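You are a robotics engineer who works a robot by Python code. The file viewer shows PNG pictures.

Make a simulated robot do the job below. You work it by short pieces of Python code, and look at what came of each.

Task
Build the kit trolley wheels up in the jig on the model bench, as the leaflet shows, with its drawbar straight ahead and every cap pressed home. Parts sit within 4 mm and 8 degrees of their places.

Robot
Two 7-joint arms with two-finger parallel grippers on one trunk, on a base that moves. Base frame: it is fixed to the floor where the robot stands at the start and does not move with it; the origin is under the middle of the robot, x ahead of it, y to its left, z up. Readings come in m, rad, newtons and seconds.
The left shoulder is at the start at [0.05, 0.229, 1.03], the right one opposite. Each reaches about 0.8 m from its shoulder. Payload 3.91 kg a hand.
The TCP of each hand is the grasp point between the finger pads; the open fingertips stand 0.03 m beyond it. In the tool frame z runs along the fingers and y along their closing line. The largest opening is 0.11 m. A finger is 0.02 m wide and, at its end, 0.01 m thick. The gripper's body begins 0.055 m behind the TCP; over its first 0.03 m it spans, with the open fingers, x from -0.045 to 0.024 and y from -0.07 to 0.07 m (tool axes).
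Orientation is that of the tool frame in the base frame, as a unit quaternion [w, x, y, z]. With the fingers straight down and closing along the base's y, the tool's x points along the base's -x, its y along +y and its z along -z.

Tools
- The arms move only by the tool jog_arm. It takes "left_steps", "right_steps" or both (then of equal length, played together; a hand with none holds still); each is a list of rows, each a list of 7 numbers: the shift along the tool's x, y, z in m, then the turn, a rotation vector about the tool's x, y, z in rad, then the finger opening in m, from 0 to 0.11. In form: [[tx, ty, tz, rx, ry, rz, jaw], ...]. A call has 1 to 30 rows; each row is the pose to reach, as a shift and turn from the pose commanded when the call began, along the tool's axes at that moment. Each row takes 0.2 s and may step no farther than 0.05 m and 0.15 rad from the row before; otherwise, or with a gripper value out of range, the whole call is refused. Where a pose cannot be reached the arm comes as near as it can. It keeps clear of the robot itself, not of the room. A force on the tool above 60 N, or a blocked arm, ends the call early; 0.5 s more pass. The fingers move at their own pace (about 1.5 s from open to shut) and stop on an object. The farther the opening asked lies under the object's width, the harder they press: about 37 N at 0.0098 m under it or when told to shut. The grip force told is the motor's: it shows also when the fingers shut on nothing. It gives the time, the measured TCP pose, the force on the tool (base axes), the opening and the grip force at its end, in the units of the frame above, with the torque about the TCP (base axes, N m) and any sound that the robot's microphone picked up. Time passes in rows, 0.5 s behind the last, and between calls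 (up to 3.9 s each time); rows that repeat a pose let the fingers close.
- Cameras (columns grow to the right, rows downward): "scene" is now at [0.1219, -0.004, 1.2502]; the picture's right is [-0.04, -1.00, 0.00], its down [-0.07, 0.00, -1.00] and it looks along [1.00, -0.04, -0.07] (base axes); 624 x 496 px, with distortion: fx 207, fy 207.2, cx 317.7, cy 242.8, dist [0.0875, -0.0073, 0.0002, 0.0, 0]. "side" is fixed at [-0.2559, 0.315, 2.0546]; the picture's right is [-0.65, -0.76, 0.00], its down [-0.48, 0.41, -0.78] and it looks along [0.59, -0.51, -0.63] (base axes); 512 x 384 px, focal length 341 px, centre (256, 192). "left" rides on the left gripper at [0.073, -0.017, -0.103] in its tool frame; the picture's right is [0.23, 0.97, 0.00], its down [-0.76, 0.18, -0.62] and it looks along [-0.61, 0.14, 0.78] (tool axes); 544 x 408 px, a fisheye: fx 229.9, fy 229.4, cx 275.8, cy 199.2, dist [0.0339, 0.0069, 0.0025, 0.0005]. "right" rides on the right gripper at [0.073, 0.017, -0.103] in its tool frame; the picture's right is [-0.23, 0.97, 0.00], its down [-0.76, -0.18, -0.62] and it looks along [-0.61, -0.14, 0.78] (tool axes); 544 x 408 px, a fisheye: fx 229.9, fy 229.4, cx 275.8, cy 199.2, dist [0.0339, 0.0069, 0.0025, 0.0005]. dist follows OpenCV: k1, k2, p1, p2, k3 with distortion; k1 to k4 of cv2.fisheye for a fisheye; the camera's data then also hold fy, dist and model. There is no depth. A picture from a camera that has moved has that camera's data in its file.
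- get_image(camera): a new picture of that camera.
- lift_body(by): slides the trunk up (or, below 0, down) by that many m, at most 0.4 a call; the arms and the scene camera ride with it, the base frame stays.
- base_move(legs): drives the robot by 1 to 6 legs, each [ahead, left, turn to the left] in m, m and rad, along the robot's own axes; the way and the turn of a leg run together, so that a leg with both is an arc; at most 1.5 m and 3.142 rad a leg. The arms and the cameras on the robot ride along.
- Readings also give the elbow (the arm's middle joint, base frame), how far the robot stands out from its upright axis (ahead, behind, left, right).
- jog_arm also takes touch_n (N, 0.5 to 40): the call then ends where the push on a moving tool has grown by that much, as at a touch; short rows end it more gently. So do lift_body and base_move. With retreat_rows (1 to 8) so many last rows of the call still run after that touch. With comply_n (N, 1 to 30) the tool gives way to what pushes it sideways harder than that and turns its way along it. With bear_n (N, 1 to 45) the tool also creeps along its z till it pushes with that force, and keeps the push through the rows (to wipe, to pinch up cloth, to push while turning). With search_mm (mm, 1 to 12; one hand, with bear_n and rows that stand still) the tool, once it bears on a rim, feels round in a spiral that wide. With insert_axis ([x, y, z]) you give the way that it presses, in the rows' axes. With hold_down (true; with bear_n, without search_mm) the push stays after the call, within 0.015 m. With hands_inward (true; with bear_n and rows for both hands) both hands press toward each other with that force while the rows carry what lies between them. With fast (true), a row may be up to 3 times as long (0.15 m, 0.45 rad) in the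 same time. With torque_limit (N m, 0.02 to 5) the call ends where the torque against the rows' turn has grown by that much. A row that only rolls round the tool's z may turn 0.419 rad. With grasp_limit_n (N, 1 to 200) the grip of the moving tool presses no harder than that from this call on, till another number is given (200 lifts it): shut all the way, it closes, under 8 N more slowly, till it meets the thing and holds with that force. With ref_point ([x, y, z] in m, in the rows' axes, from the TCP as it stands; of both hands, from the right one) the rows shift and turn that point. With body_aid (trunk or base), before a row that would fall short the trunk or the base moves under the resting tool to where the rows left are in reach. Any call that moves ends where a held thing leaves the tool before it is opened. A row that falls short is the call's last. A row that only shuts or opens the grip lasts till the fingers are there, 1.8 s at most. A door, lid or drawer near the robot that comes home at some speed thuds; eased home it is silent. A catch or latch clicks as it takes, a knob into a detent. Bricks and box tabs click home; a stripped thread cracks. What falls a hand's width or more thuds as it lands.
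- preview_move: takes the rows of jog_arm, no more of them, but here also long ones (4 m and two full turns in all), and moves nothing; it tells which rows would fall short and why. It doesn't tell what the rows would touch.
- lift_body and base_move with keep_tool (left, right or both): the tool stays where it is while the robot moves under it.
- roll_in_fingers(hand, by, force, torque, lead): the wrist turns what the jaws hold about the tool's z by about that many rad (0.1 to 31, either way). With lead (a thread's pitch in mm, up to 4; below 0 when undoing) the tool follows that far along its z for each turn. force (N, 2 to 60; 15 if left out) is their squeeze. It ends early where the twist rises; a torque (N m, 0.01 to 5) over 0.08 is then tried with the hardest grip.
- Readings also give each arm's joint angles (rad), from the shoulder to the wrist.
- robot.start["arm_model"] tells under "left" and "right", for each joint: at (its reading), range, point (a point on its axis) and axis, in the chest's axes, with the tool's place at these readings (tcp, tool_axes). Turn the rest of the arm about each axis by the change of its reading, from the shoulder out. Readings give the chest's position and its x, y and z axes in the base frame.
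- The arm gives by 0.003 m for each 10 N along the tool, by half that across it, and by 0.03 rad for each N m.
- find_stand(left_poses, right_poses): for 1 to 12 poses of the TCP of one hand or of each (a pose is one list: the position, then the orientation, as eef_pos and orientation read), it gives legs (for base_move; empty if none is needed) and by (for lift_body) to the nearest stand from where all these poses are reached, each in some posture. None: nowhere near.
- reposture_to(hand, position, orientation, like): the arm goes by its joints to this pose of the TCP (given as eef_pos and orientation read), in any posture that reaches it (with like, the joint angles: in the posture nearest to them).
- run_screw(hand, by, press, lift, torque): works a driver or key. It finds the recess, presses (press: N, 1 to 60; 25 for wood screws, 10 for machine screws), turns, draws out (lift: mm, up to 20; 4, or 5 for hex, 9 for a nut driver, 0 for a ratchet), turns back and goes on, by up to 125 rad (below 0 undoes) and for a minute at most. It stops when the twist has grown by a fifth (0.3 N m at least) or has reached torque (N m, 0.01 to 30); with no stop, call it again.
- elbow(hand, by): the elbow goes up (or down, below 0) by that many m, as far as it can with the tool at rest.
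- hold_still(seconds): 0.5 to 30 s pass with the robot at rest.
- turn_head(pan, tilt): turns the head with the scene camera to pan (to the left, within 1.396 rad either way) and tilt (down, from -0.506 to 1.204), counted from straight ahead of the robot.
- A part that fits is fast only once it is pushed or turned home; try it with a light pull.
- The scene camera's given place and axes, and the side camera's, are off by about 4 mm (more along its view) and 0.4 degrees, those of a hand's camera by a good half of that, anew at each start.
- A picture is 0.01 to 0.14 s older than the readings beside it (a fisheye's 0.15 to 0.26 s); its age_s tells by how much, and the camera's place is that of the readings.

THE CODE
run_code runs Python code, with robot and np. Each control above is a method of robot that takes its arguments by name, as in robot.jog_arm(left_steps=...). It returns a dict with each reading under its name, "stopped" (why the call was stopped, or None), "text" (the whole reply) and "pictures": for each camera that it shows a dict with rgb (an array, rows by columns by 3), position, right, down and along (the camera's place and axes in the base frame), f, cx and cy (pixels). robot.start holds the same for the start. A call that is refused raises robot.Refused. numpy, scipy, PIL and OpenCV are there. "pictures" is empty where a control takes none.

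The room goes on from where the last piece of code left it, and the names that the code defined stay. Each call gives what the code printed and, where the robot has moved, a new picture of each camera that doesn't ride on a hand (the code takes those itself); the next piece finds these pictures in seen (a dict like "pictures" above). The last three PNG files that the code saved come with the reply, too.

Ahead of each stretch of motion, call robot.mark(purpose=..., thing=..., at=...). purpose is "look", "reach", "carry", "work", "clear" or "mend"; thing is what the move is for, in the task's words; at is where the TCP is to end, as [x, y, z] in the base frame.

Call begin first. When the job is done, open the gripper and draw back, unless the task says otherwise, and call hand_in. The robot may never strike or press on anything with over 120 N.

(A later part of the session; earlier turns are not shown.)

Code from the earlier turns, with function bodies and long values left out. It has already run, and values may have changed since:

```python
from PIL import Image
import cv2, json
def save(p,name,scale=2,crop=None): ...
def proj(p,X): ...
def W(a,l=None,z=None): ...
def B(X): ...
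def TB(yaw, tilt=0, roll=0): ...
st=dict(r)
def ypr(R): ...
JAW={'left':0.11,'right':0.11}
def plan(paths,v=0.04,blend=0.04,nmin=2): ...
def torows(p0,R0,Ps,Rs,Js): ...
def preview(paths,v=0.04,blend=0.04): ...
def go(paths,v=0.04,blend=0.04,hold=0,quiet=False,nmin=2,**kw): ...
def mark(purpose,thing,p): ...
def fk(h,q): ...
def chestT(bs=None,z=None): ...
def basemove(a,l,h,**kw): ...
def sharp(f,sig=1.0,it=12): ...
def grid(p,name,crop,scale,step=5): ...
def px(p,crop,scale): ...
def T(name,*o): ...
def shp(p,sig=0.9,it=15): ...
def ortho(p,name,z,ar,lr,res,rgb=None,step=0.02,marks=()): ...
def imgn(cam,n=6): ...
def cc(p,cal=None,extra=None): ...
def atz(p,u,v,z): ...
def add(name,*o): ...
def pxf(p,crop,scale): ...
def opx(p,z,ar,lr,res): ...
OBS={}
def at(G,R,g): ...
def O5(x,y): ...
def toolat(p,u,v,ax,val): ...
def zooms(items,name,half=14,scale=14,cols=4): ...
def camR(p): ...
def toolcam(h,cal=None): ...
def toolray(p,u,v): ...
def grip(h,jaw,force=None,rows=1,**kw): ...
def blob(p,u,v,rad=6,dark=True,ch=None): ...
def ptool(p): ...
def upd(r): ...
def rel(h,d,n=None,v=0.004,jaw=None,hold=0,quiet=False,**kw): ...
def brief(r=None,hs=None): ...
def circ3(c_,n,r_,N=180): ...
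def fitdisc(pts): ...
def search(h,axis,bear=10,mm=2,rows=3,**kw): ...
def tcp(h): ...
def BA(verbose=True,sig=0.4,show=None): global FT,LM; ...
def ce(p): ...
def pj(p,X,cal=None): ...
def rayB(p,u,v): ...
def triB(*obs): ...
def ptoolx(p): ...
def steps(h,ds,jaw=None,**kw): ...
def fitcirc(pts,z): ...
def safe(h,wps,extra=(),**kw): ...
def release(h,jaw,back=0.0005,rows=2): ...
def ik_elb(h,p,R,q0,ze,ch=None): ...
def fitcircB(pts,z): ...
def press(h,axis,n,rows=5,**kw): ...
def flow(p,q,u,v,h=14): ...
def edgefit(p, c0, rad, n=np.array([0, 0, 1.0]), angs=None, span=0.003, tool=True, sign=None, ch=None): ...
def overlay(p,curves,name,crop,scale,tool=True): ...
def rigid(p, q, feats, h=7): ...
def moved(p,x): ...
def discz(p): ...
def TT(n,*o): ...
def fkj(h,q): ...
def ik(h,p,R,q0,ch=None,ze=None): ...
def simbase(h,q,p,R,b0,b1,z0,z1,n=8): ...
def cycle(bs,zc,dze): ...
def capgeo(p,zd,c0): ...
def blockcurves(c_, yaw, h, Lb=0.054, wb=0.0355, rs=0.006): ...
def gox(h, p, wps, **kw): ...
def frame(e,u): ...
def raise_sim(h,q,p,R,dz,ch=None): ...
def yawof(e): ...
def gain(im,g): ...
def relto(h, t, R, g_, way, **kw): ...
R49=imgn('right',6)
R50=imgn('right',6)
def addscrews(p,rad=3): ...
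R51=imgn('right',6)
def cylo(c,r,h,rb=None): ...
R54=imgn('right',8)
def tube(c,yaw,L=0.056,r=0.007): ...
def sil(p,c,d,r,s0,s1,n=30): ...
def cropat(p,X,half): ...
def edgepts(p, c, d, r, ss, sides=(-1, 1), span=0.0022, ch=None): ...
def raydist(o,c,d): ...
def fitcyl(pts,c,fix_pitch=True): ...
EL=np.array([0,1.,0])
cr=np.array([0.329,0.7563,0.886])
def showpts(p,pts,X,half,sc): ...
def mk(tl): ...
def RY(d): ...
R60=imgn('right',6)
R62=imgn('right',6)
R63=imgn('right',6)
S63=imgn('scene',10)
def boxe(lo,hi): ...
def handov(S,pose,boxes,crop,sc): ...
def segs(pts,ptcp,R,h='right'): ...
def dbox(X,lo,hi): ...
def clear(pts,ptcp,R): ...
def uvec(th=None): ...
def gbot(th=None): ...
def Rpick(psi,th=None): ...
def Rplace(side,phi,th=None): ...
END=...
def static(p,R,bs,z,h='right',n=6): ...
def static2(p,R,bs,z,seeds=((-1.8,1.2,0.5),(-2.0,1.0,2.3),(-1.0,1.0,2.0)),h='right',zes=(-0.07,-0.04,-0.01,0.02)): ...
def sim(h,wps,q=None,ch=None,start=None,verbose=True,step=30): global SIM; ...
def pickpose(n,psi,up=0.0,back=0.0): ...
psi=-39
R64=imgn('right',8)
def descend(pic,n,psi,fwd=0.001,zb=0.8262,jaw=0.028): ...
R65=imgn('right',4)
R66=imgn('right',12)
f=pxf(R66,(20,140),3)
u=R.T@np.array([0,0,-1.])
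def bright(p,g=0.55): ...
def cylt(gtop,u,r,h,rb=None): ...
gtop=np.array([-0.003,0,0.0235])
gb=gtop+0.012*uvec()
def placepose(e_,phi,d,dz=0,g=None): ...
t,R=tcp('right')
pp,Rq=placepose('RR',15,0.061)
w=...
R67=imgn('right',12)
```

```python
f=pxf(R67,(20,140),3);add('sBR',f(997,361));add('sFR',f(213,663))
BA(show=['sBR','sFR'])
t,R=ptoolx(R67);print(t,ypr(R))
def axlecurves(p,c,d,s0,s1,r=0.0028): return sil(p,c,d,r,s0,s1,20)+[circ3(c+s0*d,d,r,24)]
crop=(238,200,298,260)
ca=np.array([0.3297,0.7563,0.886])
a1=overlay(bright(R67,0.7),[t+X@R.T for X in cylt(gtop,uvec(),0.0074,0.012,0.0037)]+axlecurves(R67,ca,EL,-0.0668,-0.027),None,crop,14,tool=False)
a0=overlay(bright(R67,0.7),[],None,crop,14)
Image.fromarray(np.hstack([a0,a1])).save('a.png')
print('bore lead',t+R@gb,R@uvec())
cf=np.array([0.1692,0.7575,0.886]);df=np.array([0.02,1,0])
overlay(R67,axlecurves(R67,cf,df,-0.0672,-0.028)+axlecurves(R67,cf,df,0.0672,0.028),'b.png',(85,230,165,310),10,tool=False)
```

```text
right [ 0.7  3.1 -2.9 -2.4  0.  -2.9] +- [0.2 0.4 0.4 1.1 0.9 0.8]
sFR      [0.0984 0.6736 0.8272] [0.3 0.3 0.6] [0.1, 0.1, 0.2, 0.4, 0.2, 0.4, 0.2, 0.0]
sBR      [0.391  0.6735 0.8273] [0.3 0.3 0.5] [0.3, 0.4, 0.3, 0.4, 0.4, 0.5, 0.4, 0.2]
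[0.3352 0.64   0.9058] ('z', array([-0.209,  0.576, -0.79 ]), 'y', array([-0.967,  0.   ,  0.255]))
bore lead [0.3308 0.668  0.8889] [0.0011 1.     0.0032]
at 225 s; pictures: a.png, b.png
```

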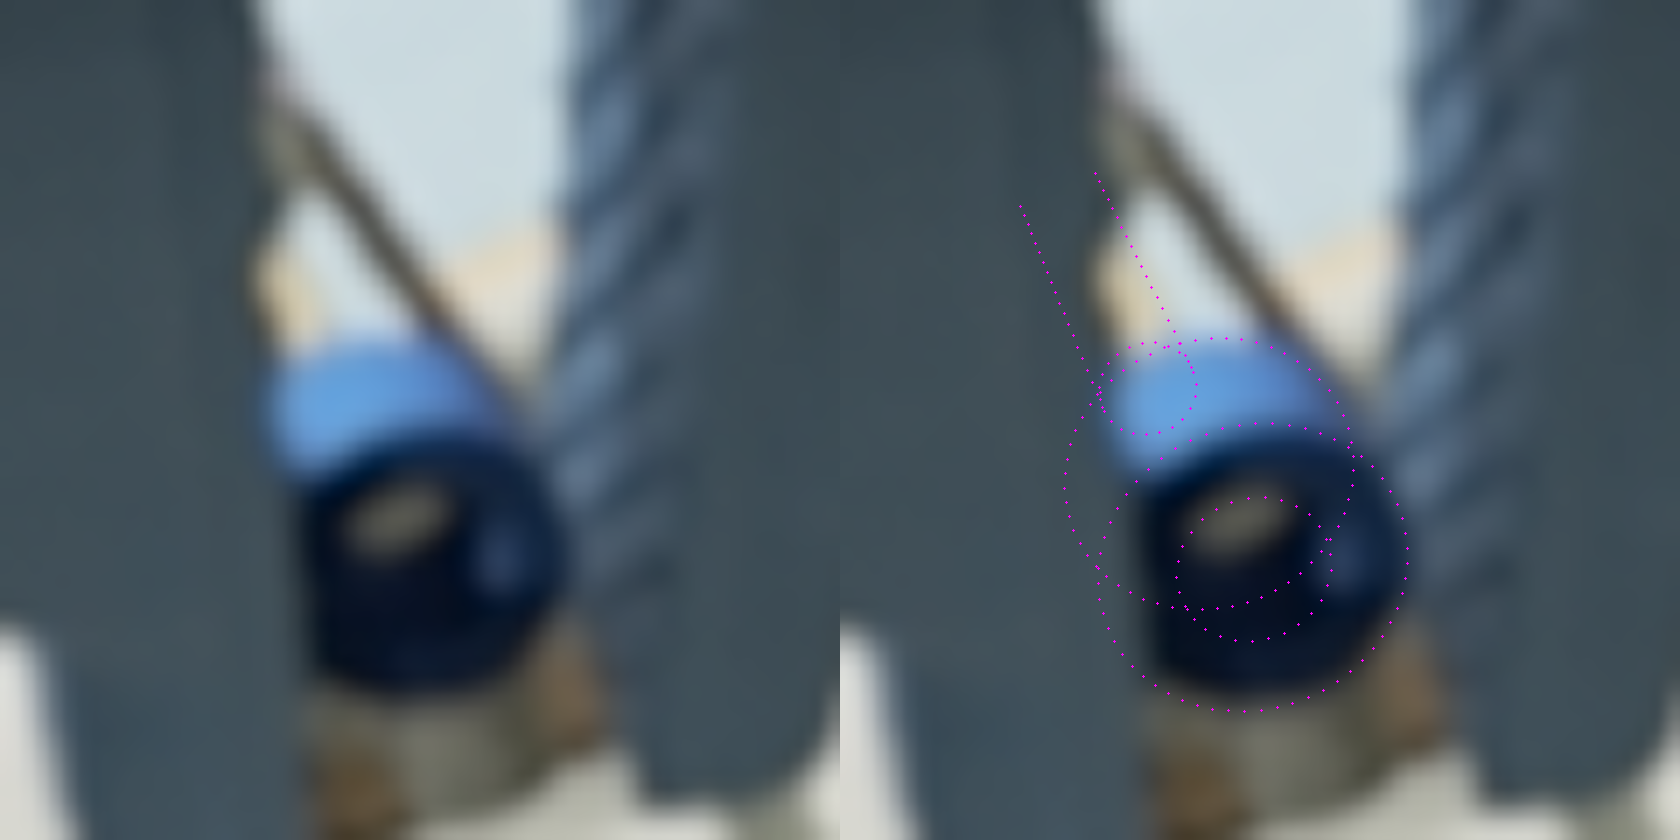

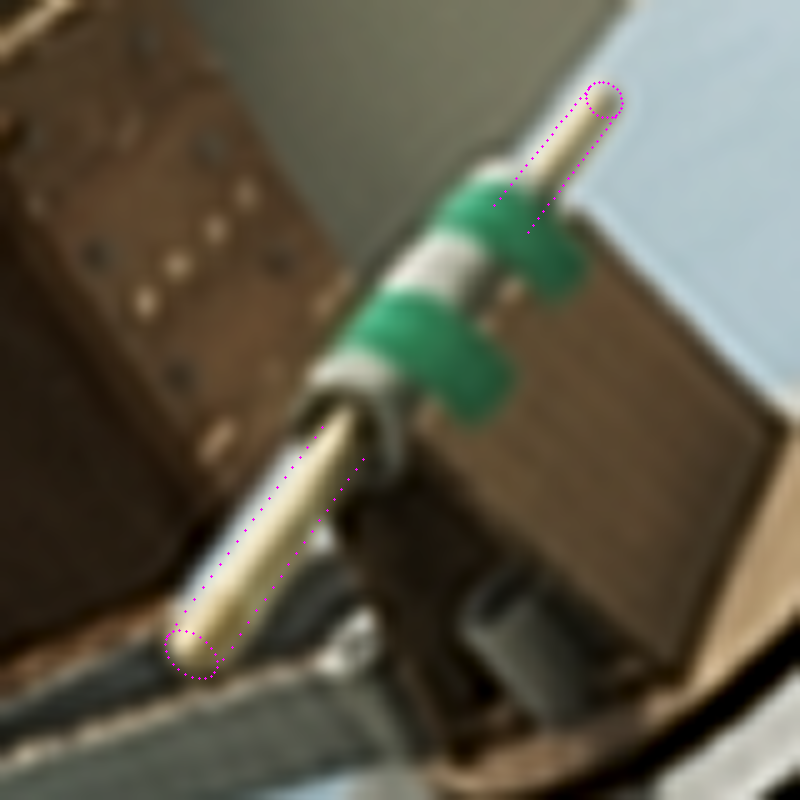

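```python
PR=edgepts(R54,cr,EL,0.003,np.linspace(-0.055,-0.034,8))+edgepts(R49,cr,EL,0.003,np.linspace(-0.05,-0.033,8))+edgepts(R50,cr,EL,0.003,np.linspace(0.04,0.056,8))+edgepts(R51,cr,EL,0.003,np.linspace(0.04,0.056,8))+edgepts(R63,cr,EL,0.003,np.linspace(-0.055,-0.034,8))+edgepts(R62,cr,EL,0.003,np.linspace(-0.055,-0.034,8))
x,s=fitcyl(PR,cr);print(x,s)
print([round((raydist(o,np.array([x[0],cr[1],x[1]]),np.array([x[2],1,0])/np.hypot(1,x[2]))-x[3])*1000,1) for o in PR])
```

```text
[ 0.3292  0.8867 -0.0036  0.0026  0.    ] 0.5924272517662803
[np.float64(0.3), np.float64(0.1), np.float64(0.1), np.float64(-0.6), np.float64(0.9), np.float64(0.9), np.float64(0.9), np.float64(0.9), np.float64(0.1), np.float64(0.2), np.float64(0.1), np.float64(0.1), np.float64(0.2), np.float64(0.2), np.float64(-0.4), np.float64(-0.4), np.float64(0.6), np.float64(0.5), np.float64(0.5), np.float64(0.5), np.float64(0.5), np.float64(-0.6), np.float64(-0.5), np.float64(-0.5), np.float64(0.3), np.float64(0.2), np.float64(0.3), np.float64(0.2), np.float64(0.1), np.float64(0.2), np.float64(-0.1), np.float64(-0.8), np.float64(-0.5), np.float64(-0.6), np.float64(-0.7), np.float64(-0.7), np.float64(-0.7), np.float64(-0.8), np.float64(-0.8), np.float64(-0.3), np.float64(0.1), np.float64(-1.0), np.float64(0.2), np.float64(0.3), np.float64(0.2), np.float64(-1.2), np.float64(-1.0), np.float64(-0.9), np.float64(0.1), np.float64(0.0), np.float64(0.0), np.float64(-0.1), np.float64(-0.0), np.float64(-0.0), np.float64(-0.0), np.float64(-0.0), np.float64(-0.2), np.float64(-0.7), np.float64(-0.1), np.float64(-0.1), np.float64(-1.5), np.float64(-1.4), np.float64(-1.4), np.float64(-0.8), np.float64(-0.5), np.float64(-0.1), np.float64(-0.3), np.float64(0.1), np.float64(-0.1), np.float64(-0.4), np.float64(0.1), np.float64(-0.1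), np.float64(-0.6), np.float64(-0.6), np.float64(-0.7), np.float64(-0.7), np.float64(1.0), np.float64(-0.7), np.float64(-0.7), np.float64(0.9), np.float64(0.0), np.float64(-2.3), np.float64(0.6), np.float64(0.4), np.float64(0.4), np.float64(0.3), np.float64(0.2), np.float64(0.2), np.float64(0.6), np.float64(0.7), np.float64(0.3), np.float64(0.4), np.float64(0.3), np.float64(0.4), np.float64(0.3), np.float64(0.3)]
at 225 s; pictures: none, as the robot has not moved
```

```python
c_=np.array([-0.0012,0,-0.0023])
ds=[c_*0.6+[0,0.004,0],c_+[0,0.009,0]]+[c_+[0,0.009+0.004*(i+1),0] for i in range(6)]
S67=imgn('scene',10)
steps('right',ds,touch_n=3)
R68=imgn('right',12);S68=imgn('scene',10)
Image.fromarray(np.hstack([overlay(bright(p,0.7),[],None,(228,190,308,270),10) for p in (R67,R68)])).save('a.png')
Image.fromarray(np.hstack([cv2.resize(p['rgb'][260:320,385:465],None,fx=10,fy=10,interpolation=cv2.INTER_CUBIC) for p in (S67,S68)])).save('b.png')
```

```text
t 227.2 
  right [0.3323 0.674  0.9016] z [-0.212  0.575 -0.79 ] y [-0.966 -0.003  0.257] w 0.014 g 14.5 F [0.7 0.2 0.3] elb [0.21 0.37 1.21]
at 227 s; pictures: scene, side, a.png, b.png
```

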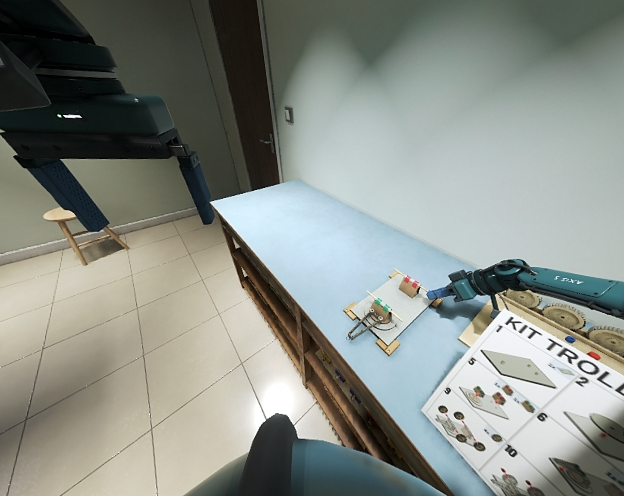

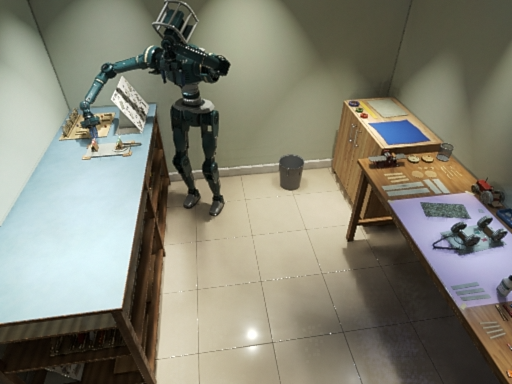

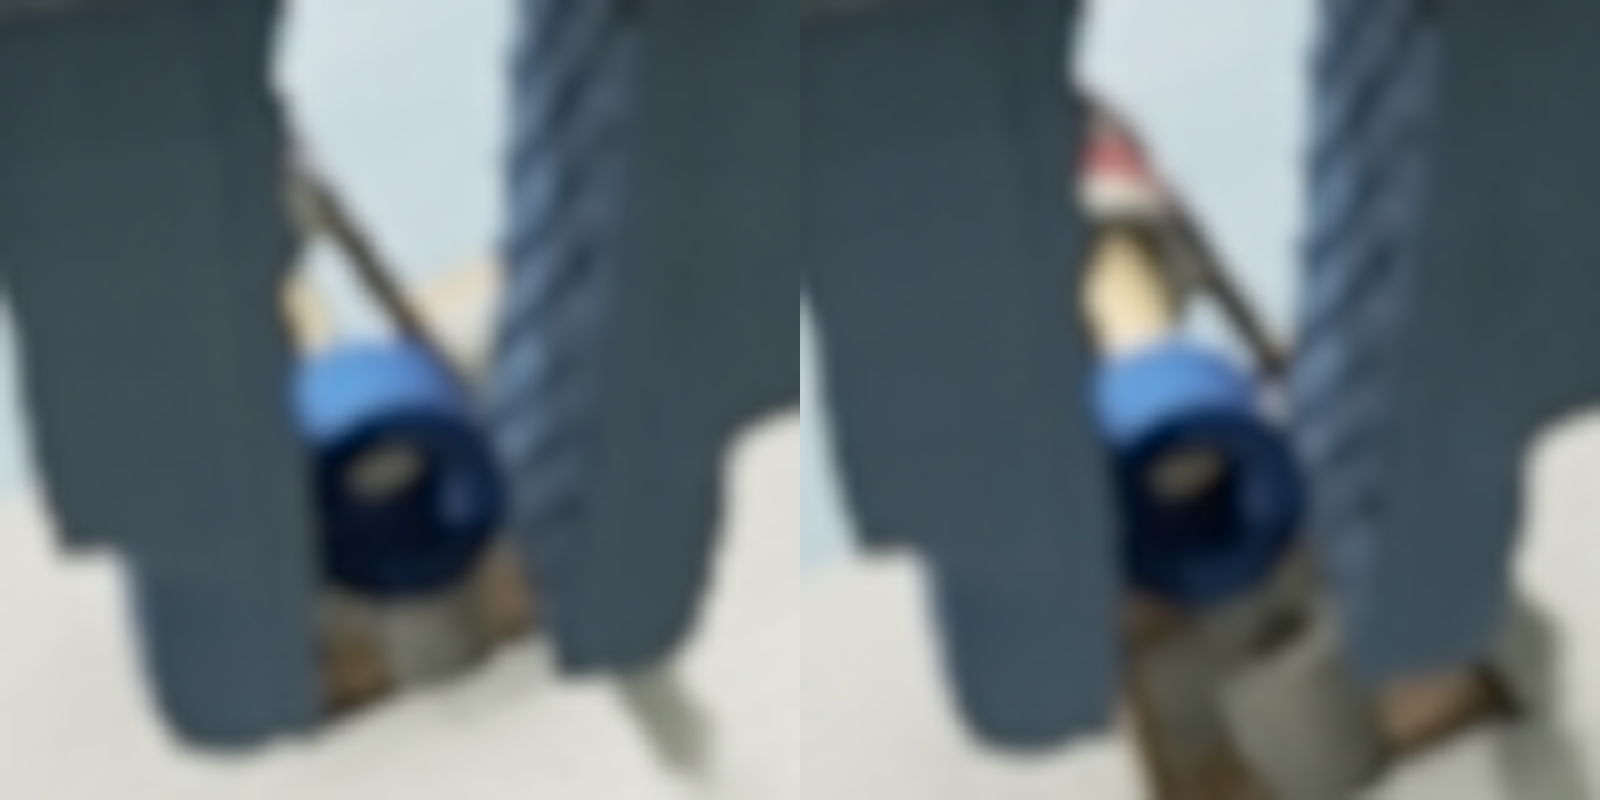

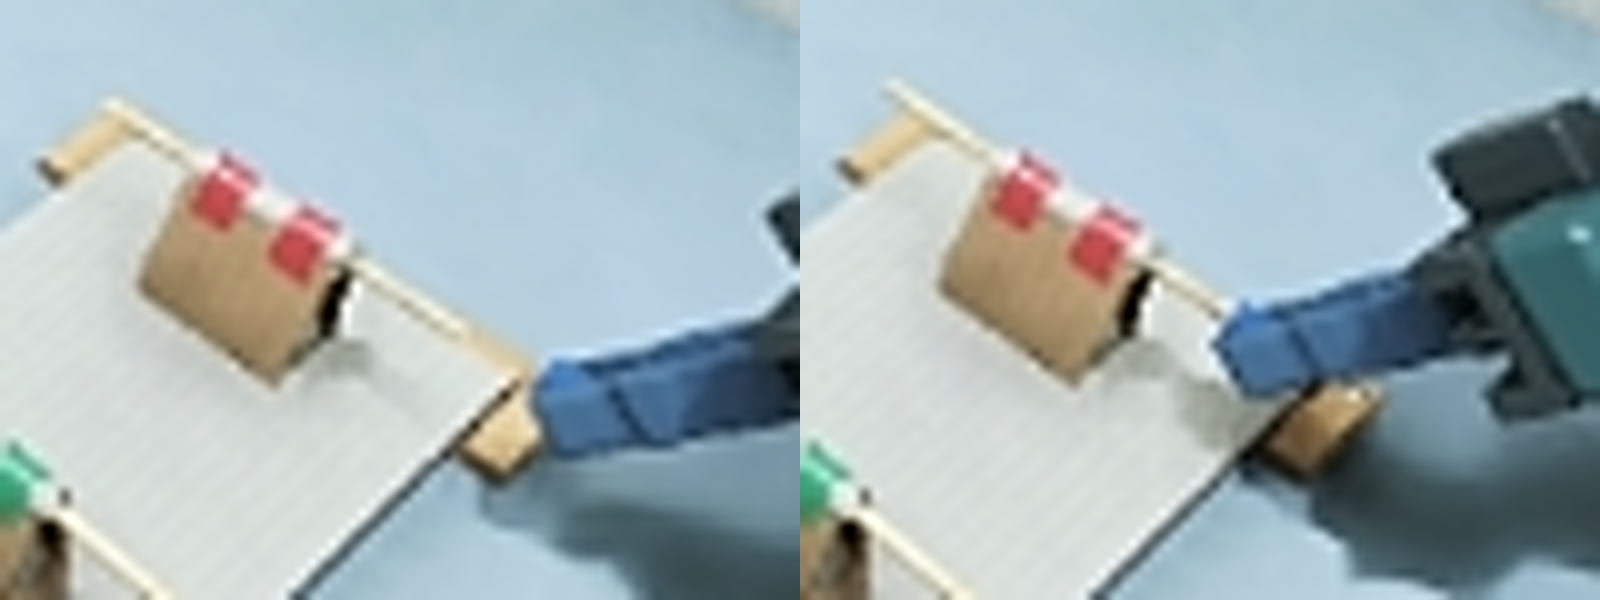

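```python
save(R68['sh'][::-1,::-1],'a.png',3,(20,140,524,408))
def pred(p,names):
    for n in names:
        u,v=pj(p,LM[n])[0];print(n,round((543-u-20+.5)*3-.5),round((407-v-140+.5)*3-.5))
pred(R68,['sBR','sFR','sBL','sFL'])
print(st['chest position'])
```

```text
sBR 1068 397
sFR 174 724
sBL 853 214
sFL 321 449
[1.7881, -0.832, 1.2778]
at 227 s; pictures: a.png
```

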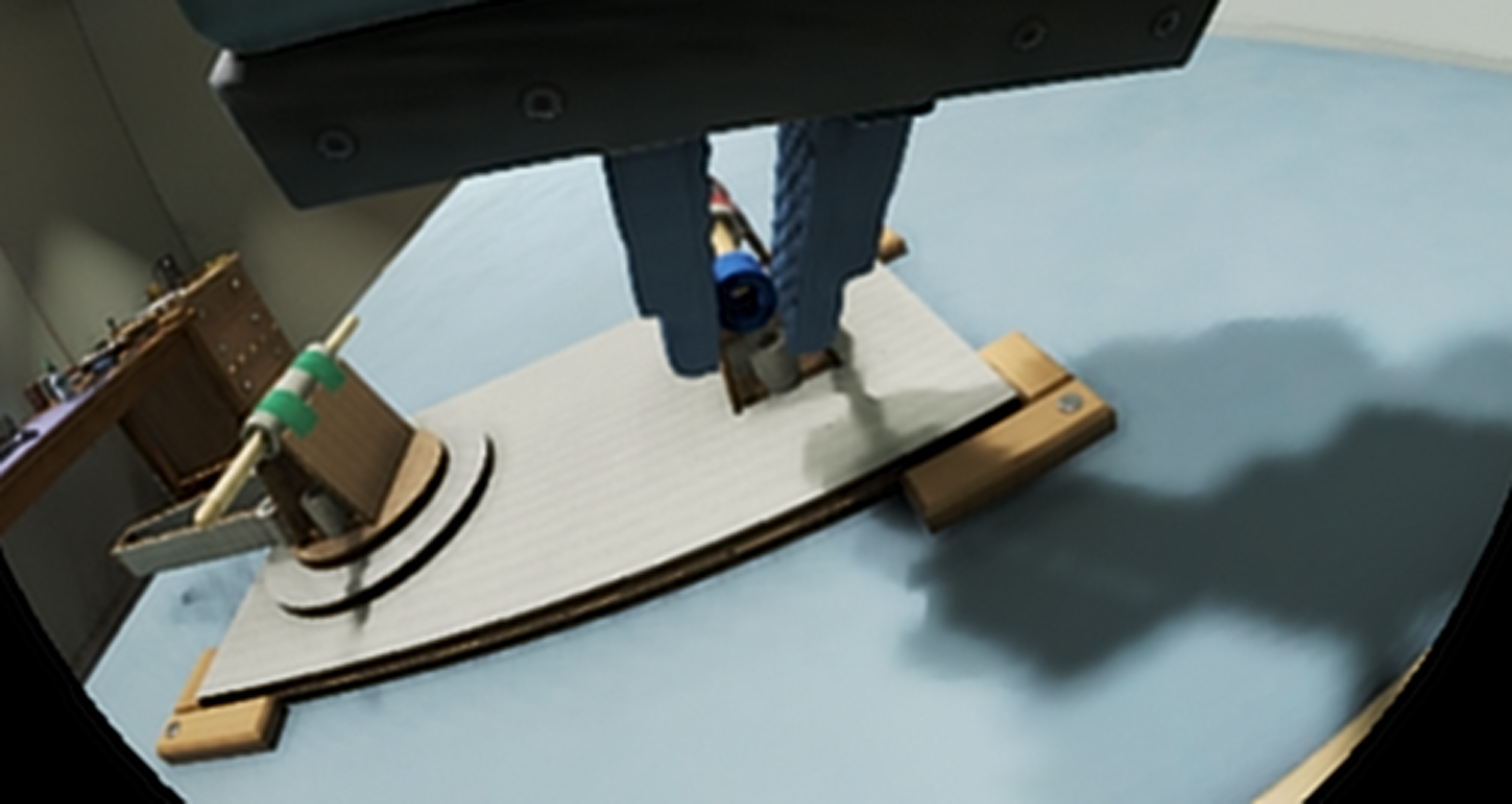

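```python
f=pxf(R68,(20,140),3);f7=pxf(R67,(20,140),3);f3=pxf(R63,(20,140),3)
add('sBR',f(1070,403));add('sFR',f(173,730))
add('pBR2',f(1016,396),f7(951,355),f3(203,530),pxf(R60,(20,140),3)(204,623));add('pFR2',f(199,699),f7(237,633),f3(996,341),pxf(R60,(20,140),3)(1053,446))
BA(show=['sBR','sFR','pBR2','pFR2'])
for p in (R67,R68):
    t,R=ptoolx(p);print('bore lead',t+R@gb,R@uvec(), p['tcp'][0]+p['tcp'][1]@gb)
crop=(238,200,298,260);ca=np.array([0.3296,0.7563,0.8866])
a1=overlay(bright(R68,0.8),[t+X@R.T for X in cylt(gtop,uvec(),0.0072,0.012,0.0037)]+axlecurves(R68,ca,EL,-0.055,-0.027)+tube(ca+[0,0.0007,0.0005],0,r=0.0066)[:1],None,crop,14,tool=False)
a0=overlay(bright(R68,0.8),[],None,crop,14)
Image.fromarray(np.hstack([a0,a1])).save('a.png')
```

```text
right [ 0.6  3.1 -2.8 -2.7  0.2 -3. ] +- [0.2 0.4 0.4 1.1 0.9 0.8]
sFR      [0.0984 0.6735 0.8272] [0.3 0.3 0.5] [0.1, 0.2, 0.3, 0.1, 0.4, 0.3, 0.3, 0.3]
sBR      [0.391  0.6735 0.8273] [0.3 0.3 0.5] [0.4, 0.3, 0.3, 0.4, 0.5, 0.4, 0.3, 0.4]
pBR2     [0.3816 0.6841 0.8299] [0.4 0.4 0.6] [0.6, 0.6, 0.8, 0.8]
pFR2     [0.1075 0.6842 0.8291] [0.4 0.4 0.7] [0.3, 0.5, 0.4, 0.2]
bore lead [0.3308 0.6676 0.8893] [-0.0003  1.      0.0035] [0.33   0.668  0.8894]
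bore lead [0.3281 0.7022 0.8848] [-0.0014  1.      0.007 ] [0.3277 0.702  0.8848]
at 227 s; pictures: a.png
```

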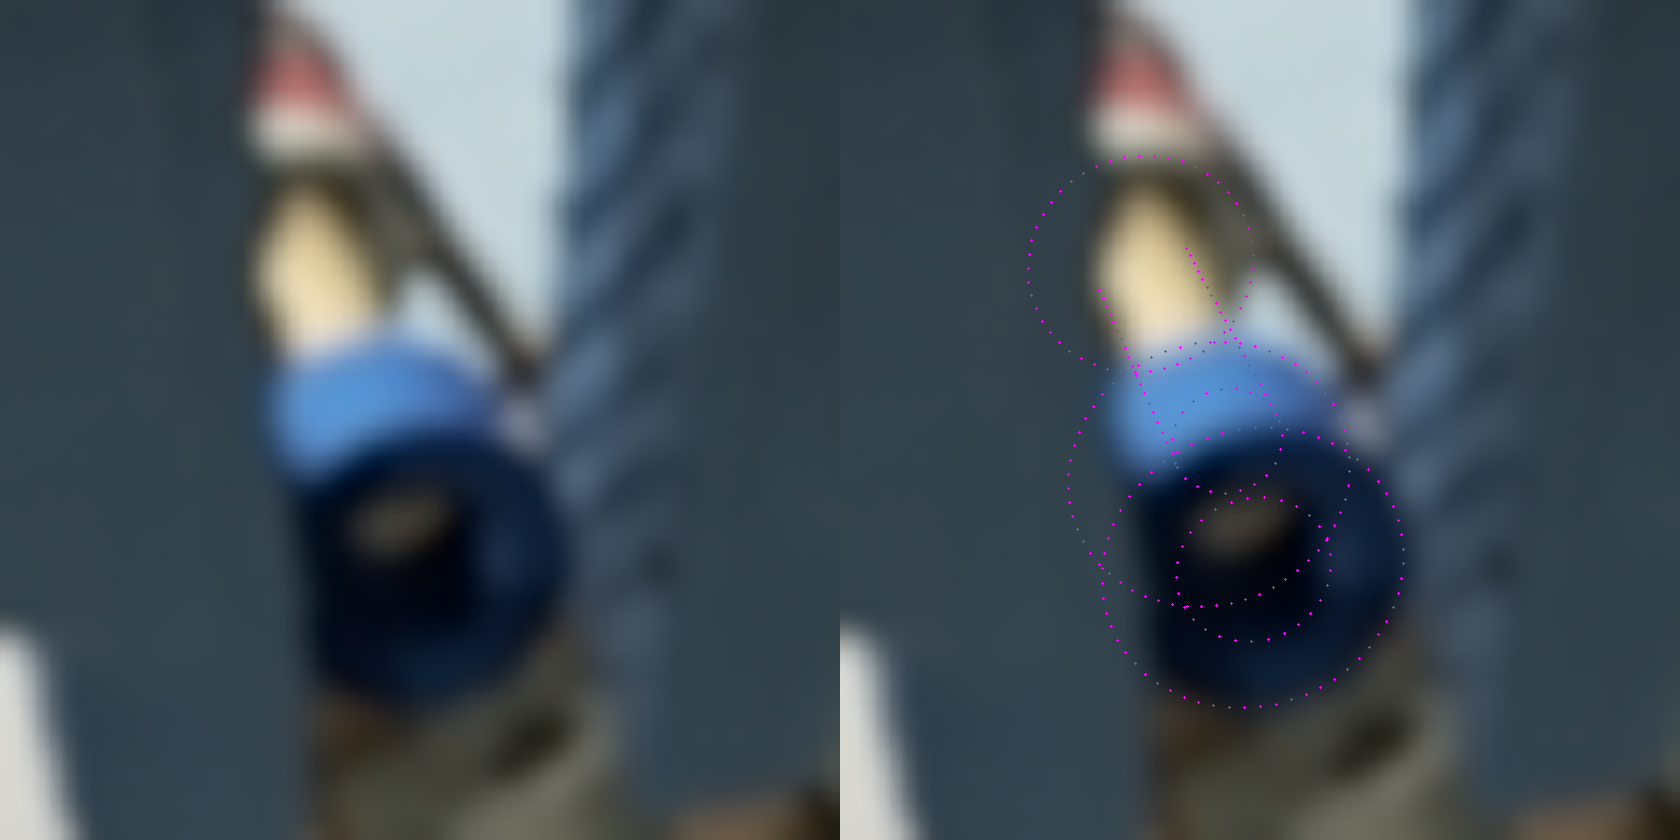

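```python
mark('mend','blue spacer',tcp('right')[0]+[0.0015,0.027,0.0018])
steps('right',[[0,-0.002,0],[0.0015,-0.0025,0.0018],[0.0015,-0.002,0.0018]])
R69=imgn('right',12)
def track(p,p0,names,half=7):
    # carry landmark observations from picture p0 to p by template matching
    g0=p0['f32'].mean(2).astype(np.float32);g1=p['f32'].mean(2).astype(np.float32)
    for n in names:
        o=[x for x in OBS[n] if x[0] is p0]
        if not o: continue
        _,u0,v0=o[-1];u,v=pj(p,LM[n])[0];s=6
        def patch(g,u,v,h):
            xs=(np.arange(-h*s,h*s+1)/s).astype(np.float32);X,Y=np.meshgrid(xs+np.float32(u),xs+np.float32(v));return cv2.remap(g,X,Y,cv2.INTER_CUBIC)
        m=cv2.matchTemplate(patch(g1,u,v,half+5),patch(g0,u0,v0,half),cv2.TM_CCOEFF_NORMED);_,mx,_,loc=cv2.minMaxLoc(m)
        du,dv=(np.array(loc)-5*s)/s
        if mx>0.8: add(n,(p,u+du,v+dv))
        print(n,round(mx,2),round(du,1),round(dv,1),end='; ')
    print()
track(R69,R68,['sBR','sFR','pBR2','pFR2'])
BA(show=[])
def showal(p,ca,d,sd,name='a.png',s0=-0.055,r=0.0072,h=0.012,crop=(238,200,298,260),extra=()):
    t,R=ptoolx(p);print('lead',t+R@gb,'axis',R@uvec(),'reading',p['tcp'][0]+p['tcp'][1]@gb)
    a1=overlay(bright(p,0.8),[t+X@R.T for X in cylt(gtop,uvec(),r,h,0.0037)]+axlecurves(p,ca,d*sd,s0,-0.027)+[circ3(ca+[0,0,0.0005]-0.0275*d*sd,d,0.0066,50)]+list(extra),None,crop,14,tool=False)
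    Image.fromarray(np.hstack([overlay(bright(p,0.8),[],None,crop,14),a1])).save(name)
showal(R69,ca,EL,1)
```

```text
t 227.9 
  right [0.3339 0.6709 0.904 ] z [-0.211  0.575 -0.79 ] y [-0.966 -0.002  0.257] w 0.014 g 14.2 F [-0.5  0.5  0. ] elb [0.21 0.37 1.22]
sBR 0.99 -1.2 1.8; sFR 0.99 0.7 0.3; pBR2 0.99 -1.3 1.0; pFR2 1.0 0.0 0.3; 
right [ 0.7  3.  -2.8 -2.8  0.1 -3. ] +- [0.2 0.4 0.4 1.1 0.9 0.8]
lead [0.3285 0.6997 0.8856] axis [-0.0009  1.      0.001 ] reading [0.3293 0.6989 0.8872]
at 228 s; pictures: scene, side, a.png
```

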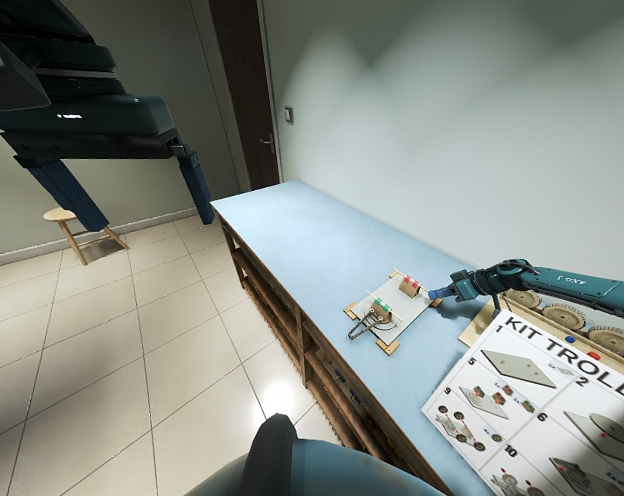

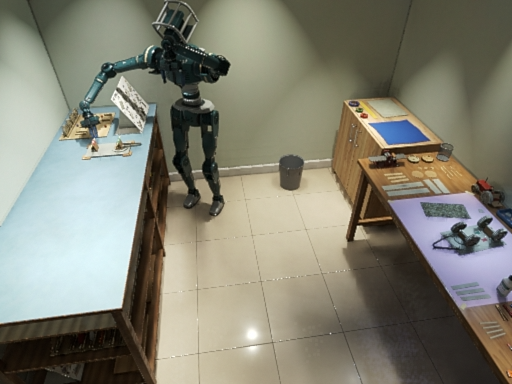

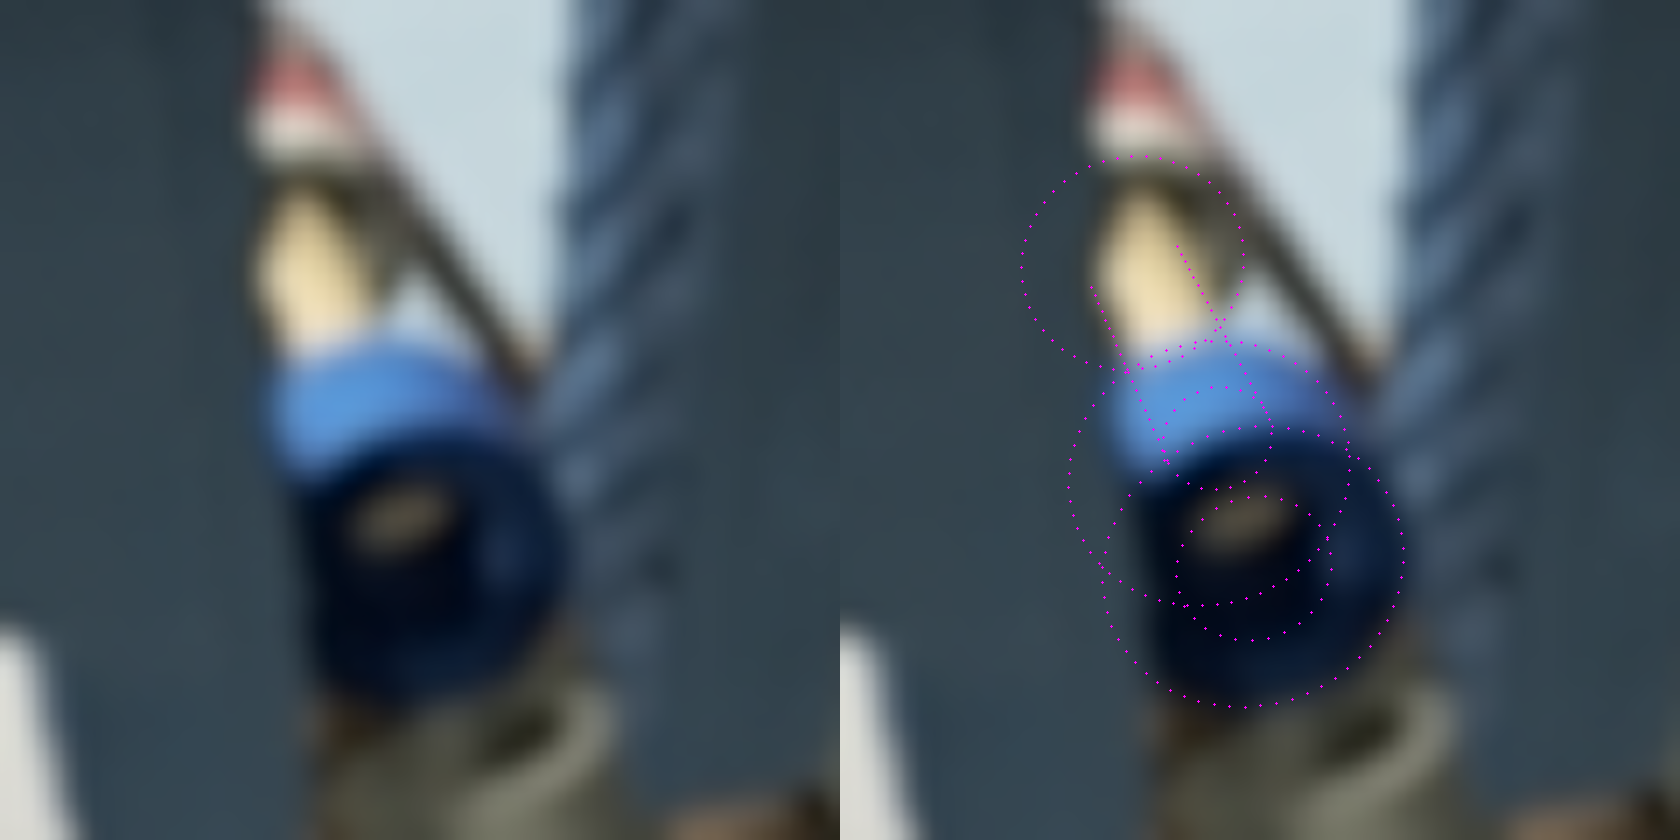

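```python
steps('right',[[0,-0.004,0],[0,-0.007,0],[0,-0.004,0],[0,-0.001,0],[0,0.0005,0]])
R70=imgn('right',12)
track(R70,R68,['sBR','sFR','pBR2','pFR2'])
BA(show=[]);showal(R70,ca,EL,1)
```

```text
t 229.1 
  right [0.3352 0.6719 0.9037] z [-0.212  0.575 -0.79 ] y [-0.966 -0.002  0.258] w 0.014 g 14.3 F [-0.5  0.2 -0.3] elb [0.21 0.37 1.21]
sBR 0.97 0.7 1.0; sFR 0.99 -0.2 1.0; pBR2 0.99 0.8 0.2; pFR2 1.0 -0.7 0.8; 
right [ 0.7  3.  -2.8 -2.7  0.1 -3. ] +- [0.2 0.4 0.3 1.1 0.9 0.8]
lead [0.3302 0.6991 0.8859] axis [-0.0024  1.      0.0002] reading [0.3306 0.6999 0.8868]
at 229 s; pictures: scene, side, a.png
```

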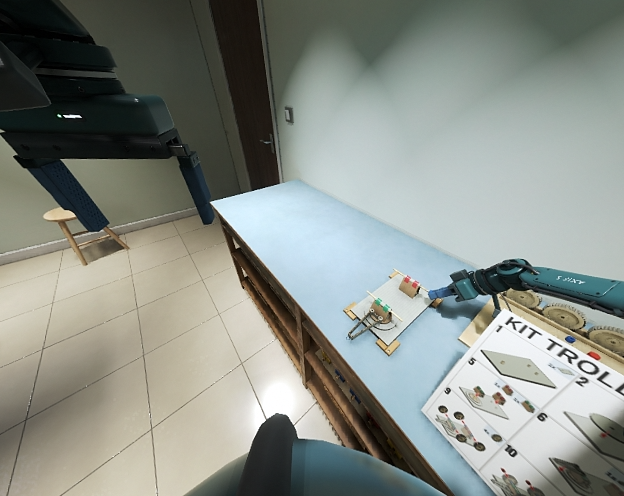

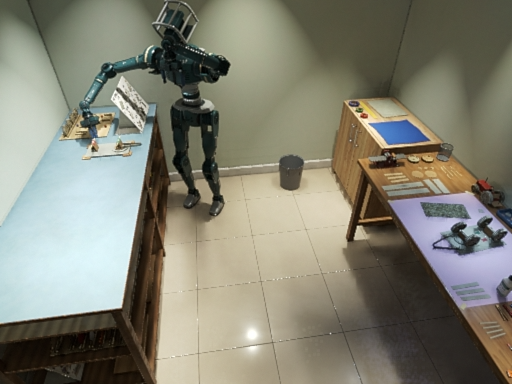

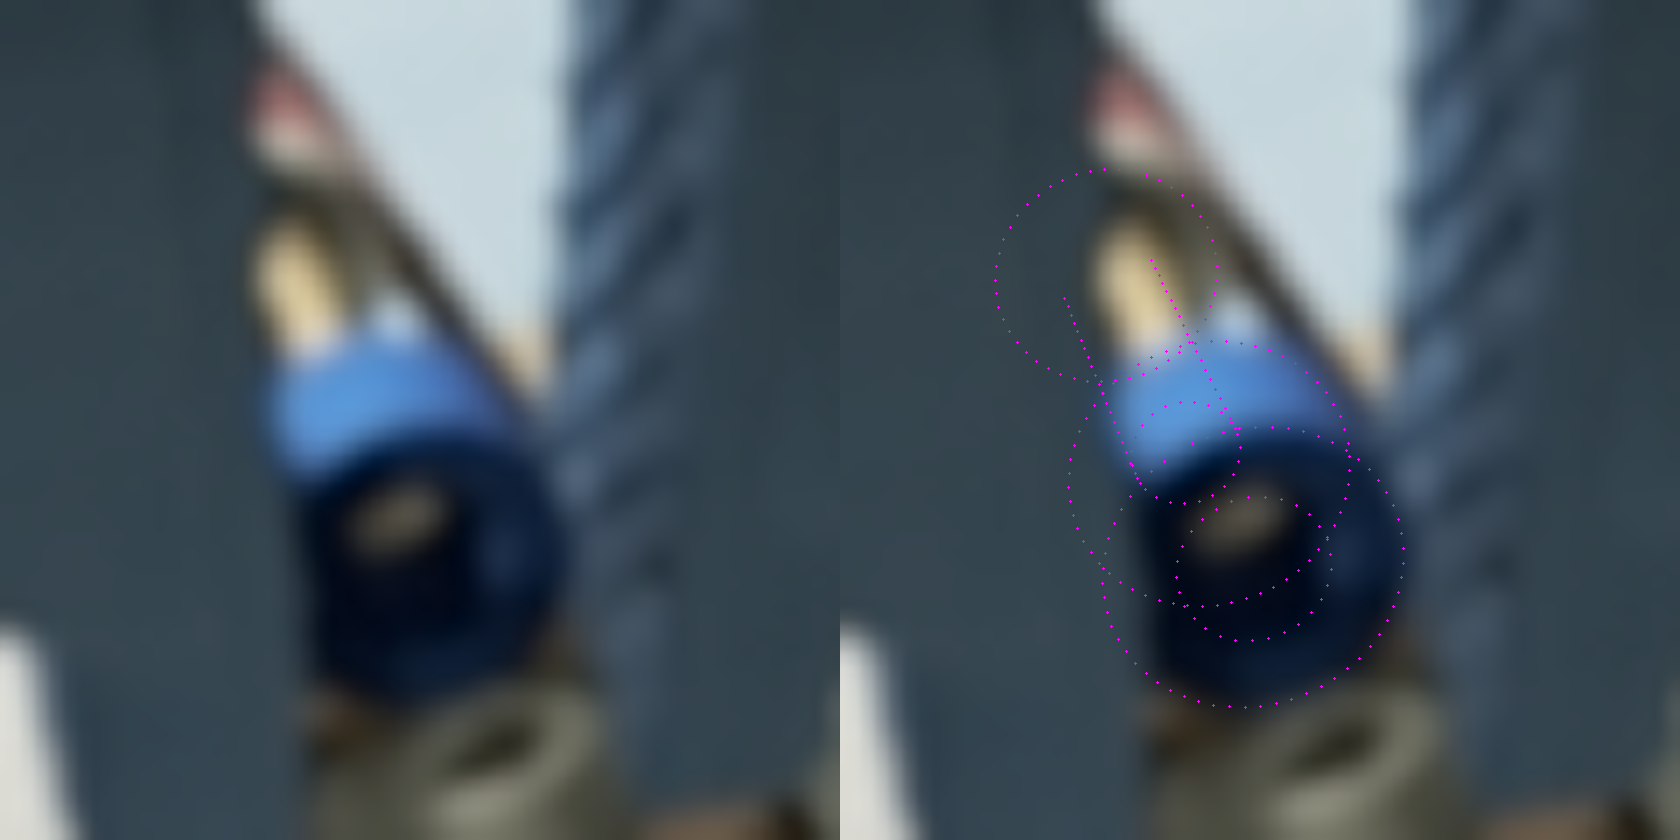

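```python
c_=np.array([-0.0003,0,0.0005])
steps('right',[c_+[0,0.001,0]]+[c_+[0,0.001+0.003*(i+1),0] for i in range(4)],touch_n=3)
R71=imgn('right',12);S71=imgn('scene',10)
track(R71,R68,['sBR','sFR','pBR2','pFR2'])
BA(show=[]);showal(R71,ca,EL,1)
Image.fromarray(np.hstack([cv2.resize(p['rgb'][260:320,385:465],None,fx=10,fy=10,interpolation=cv2.INTER_CUBIC) for p in (S68,S71)])).save('b.png')
```

```text
t 230.5 
  right [0.3333 0.6843 0.9055] z [-0.212  0.575 -0.79 ] y [-0.966 -0.003  0.257] w 0.014 g 13.7 F [0.2 0.7 0.3] elb [0.21 0.38 1.21]
sBR 0.91 -0.8 1.2; sFR 0.54 -5.0 -1.3; pBR2 0.99 -0.7 0.2; pFR2 1.0 0.7 -0.3; 
right [ 0.7  3.  -2.8 -2.8  0.  -3. ] +- [0.2 0.4 0.3 1.1 0.9 0.8]
lead [0.3284 0.7128 0.8876] axis [-0.0004  1.      0.0026] reading [0.3287 0.7123 0.8886]
at 231 s; pictures: scene, side, a.png, b.png
```

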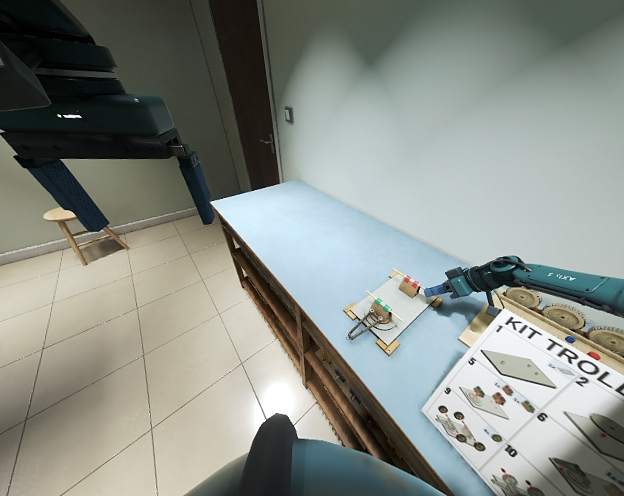

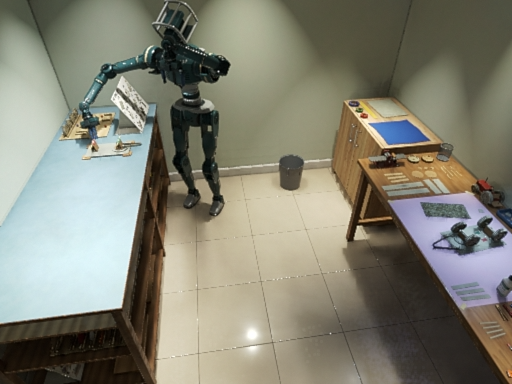

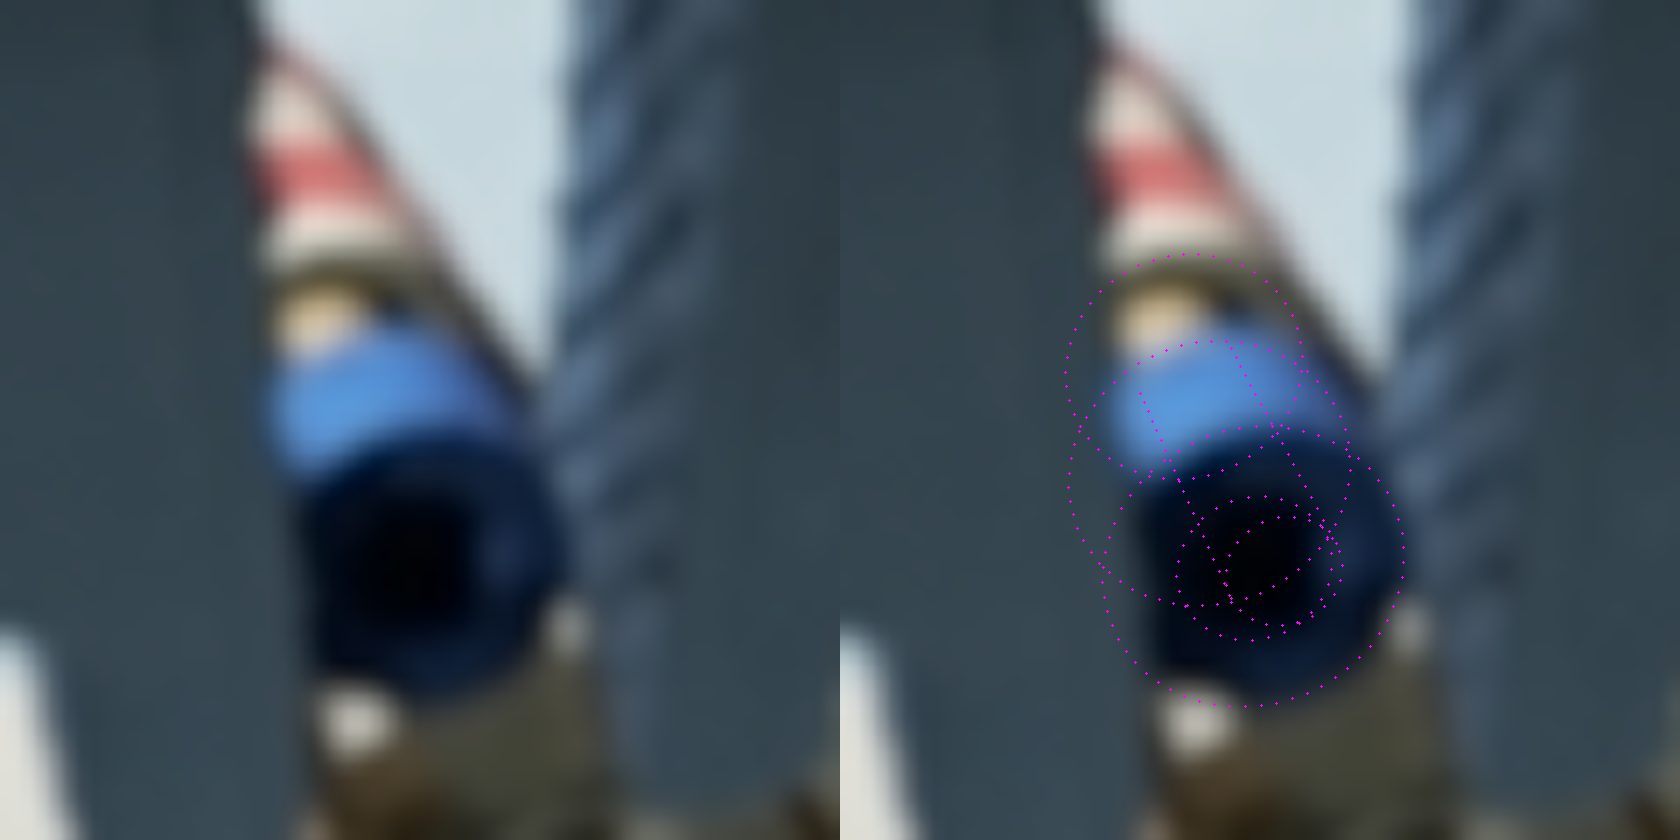

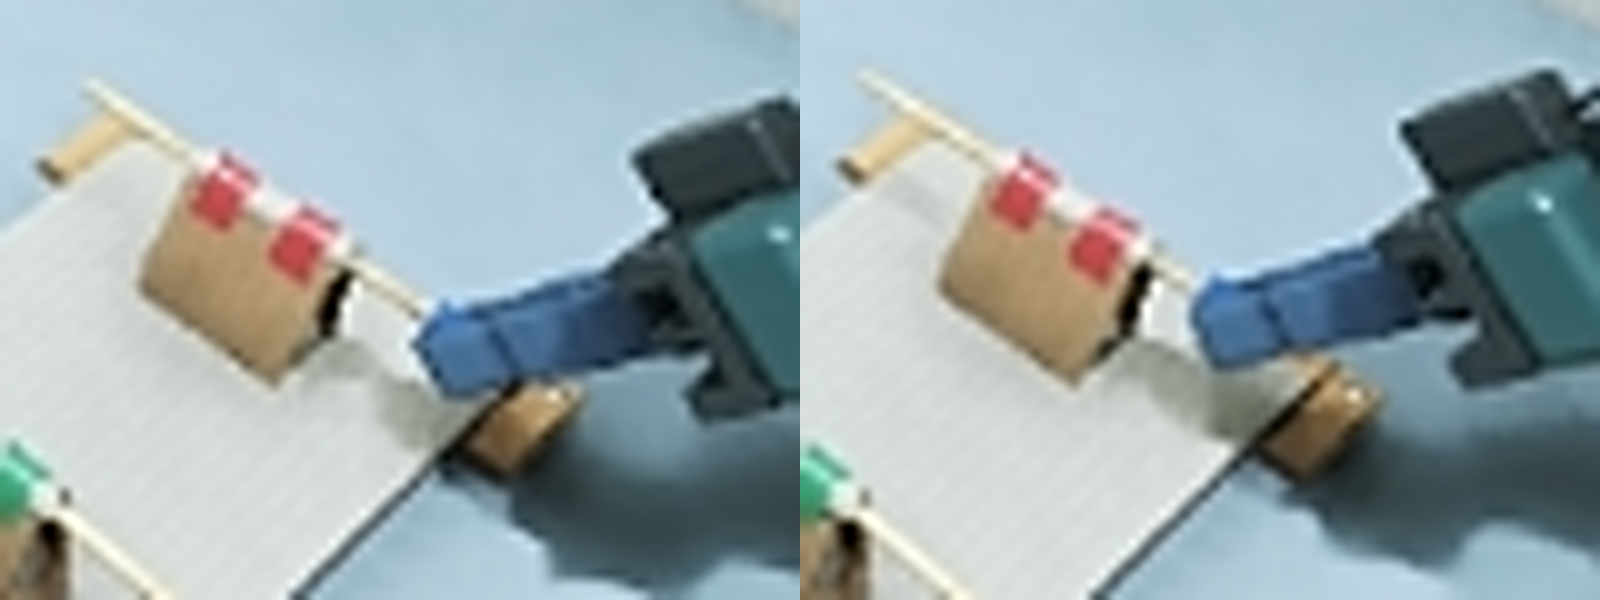

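```python
def scam(S): return cc(S,None,np.zeros(6))
def profile(S,c,d,ss,off=(0,0,0),ch=(1,0,-1)):
    uv=proj(scam(S),W(c+np.array(off)+ss[:,None]*d)).astype(np.float32)
    return cv2.remap((S['f32']@np.array(ch,np.float32)).astype(np.float32),uv[None,:,0],uv[None,:,1],cv2.INTER_CUBIC)[0]
def strip(S,c,d,s0=-0.09,s1=0.11,res=0.00015,hw=0.012):
    o=B(scam(S)['position']);w=np.cross(d,c-o);w/=np.linalg.norm(w)
    ss=np.arange(s1,s0,-res);ts=np.arange(-hw,hw,res);X=c+ss[None,:,None]*d+ts[:,None,None]*w
    uv=proj(scam(S),W(X.reshape(-1,3))).reshape(len(ts),len(ss),2).astype(np.float32)
    im=cv2.remap(np.clip(S['f32'],0,255).astype(np.uint8),uv[...,0],uv[...,1],cv2.INTER_CUBIC).copy()
    for s in np.arange(np.ceil(s0/0.01)*0.01,s1,0.01):
        x=int((s1-s)/res);cv2.line(im,(x,0),(x,10),(255,0,0),1);cv2.putText(im,'%d'%round(s*1000),(x-10,22),0,.4,(255,0,0))
    return im
Image.fromarray(np.vstack([strip(S,ca,EL) for S in (S63,S67,S68,S71)])).save('a.png')
```

```text
at 231 s; pictures: a.png
```

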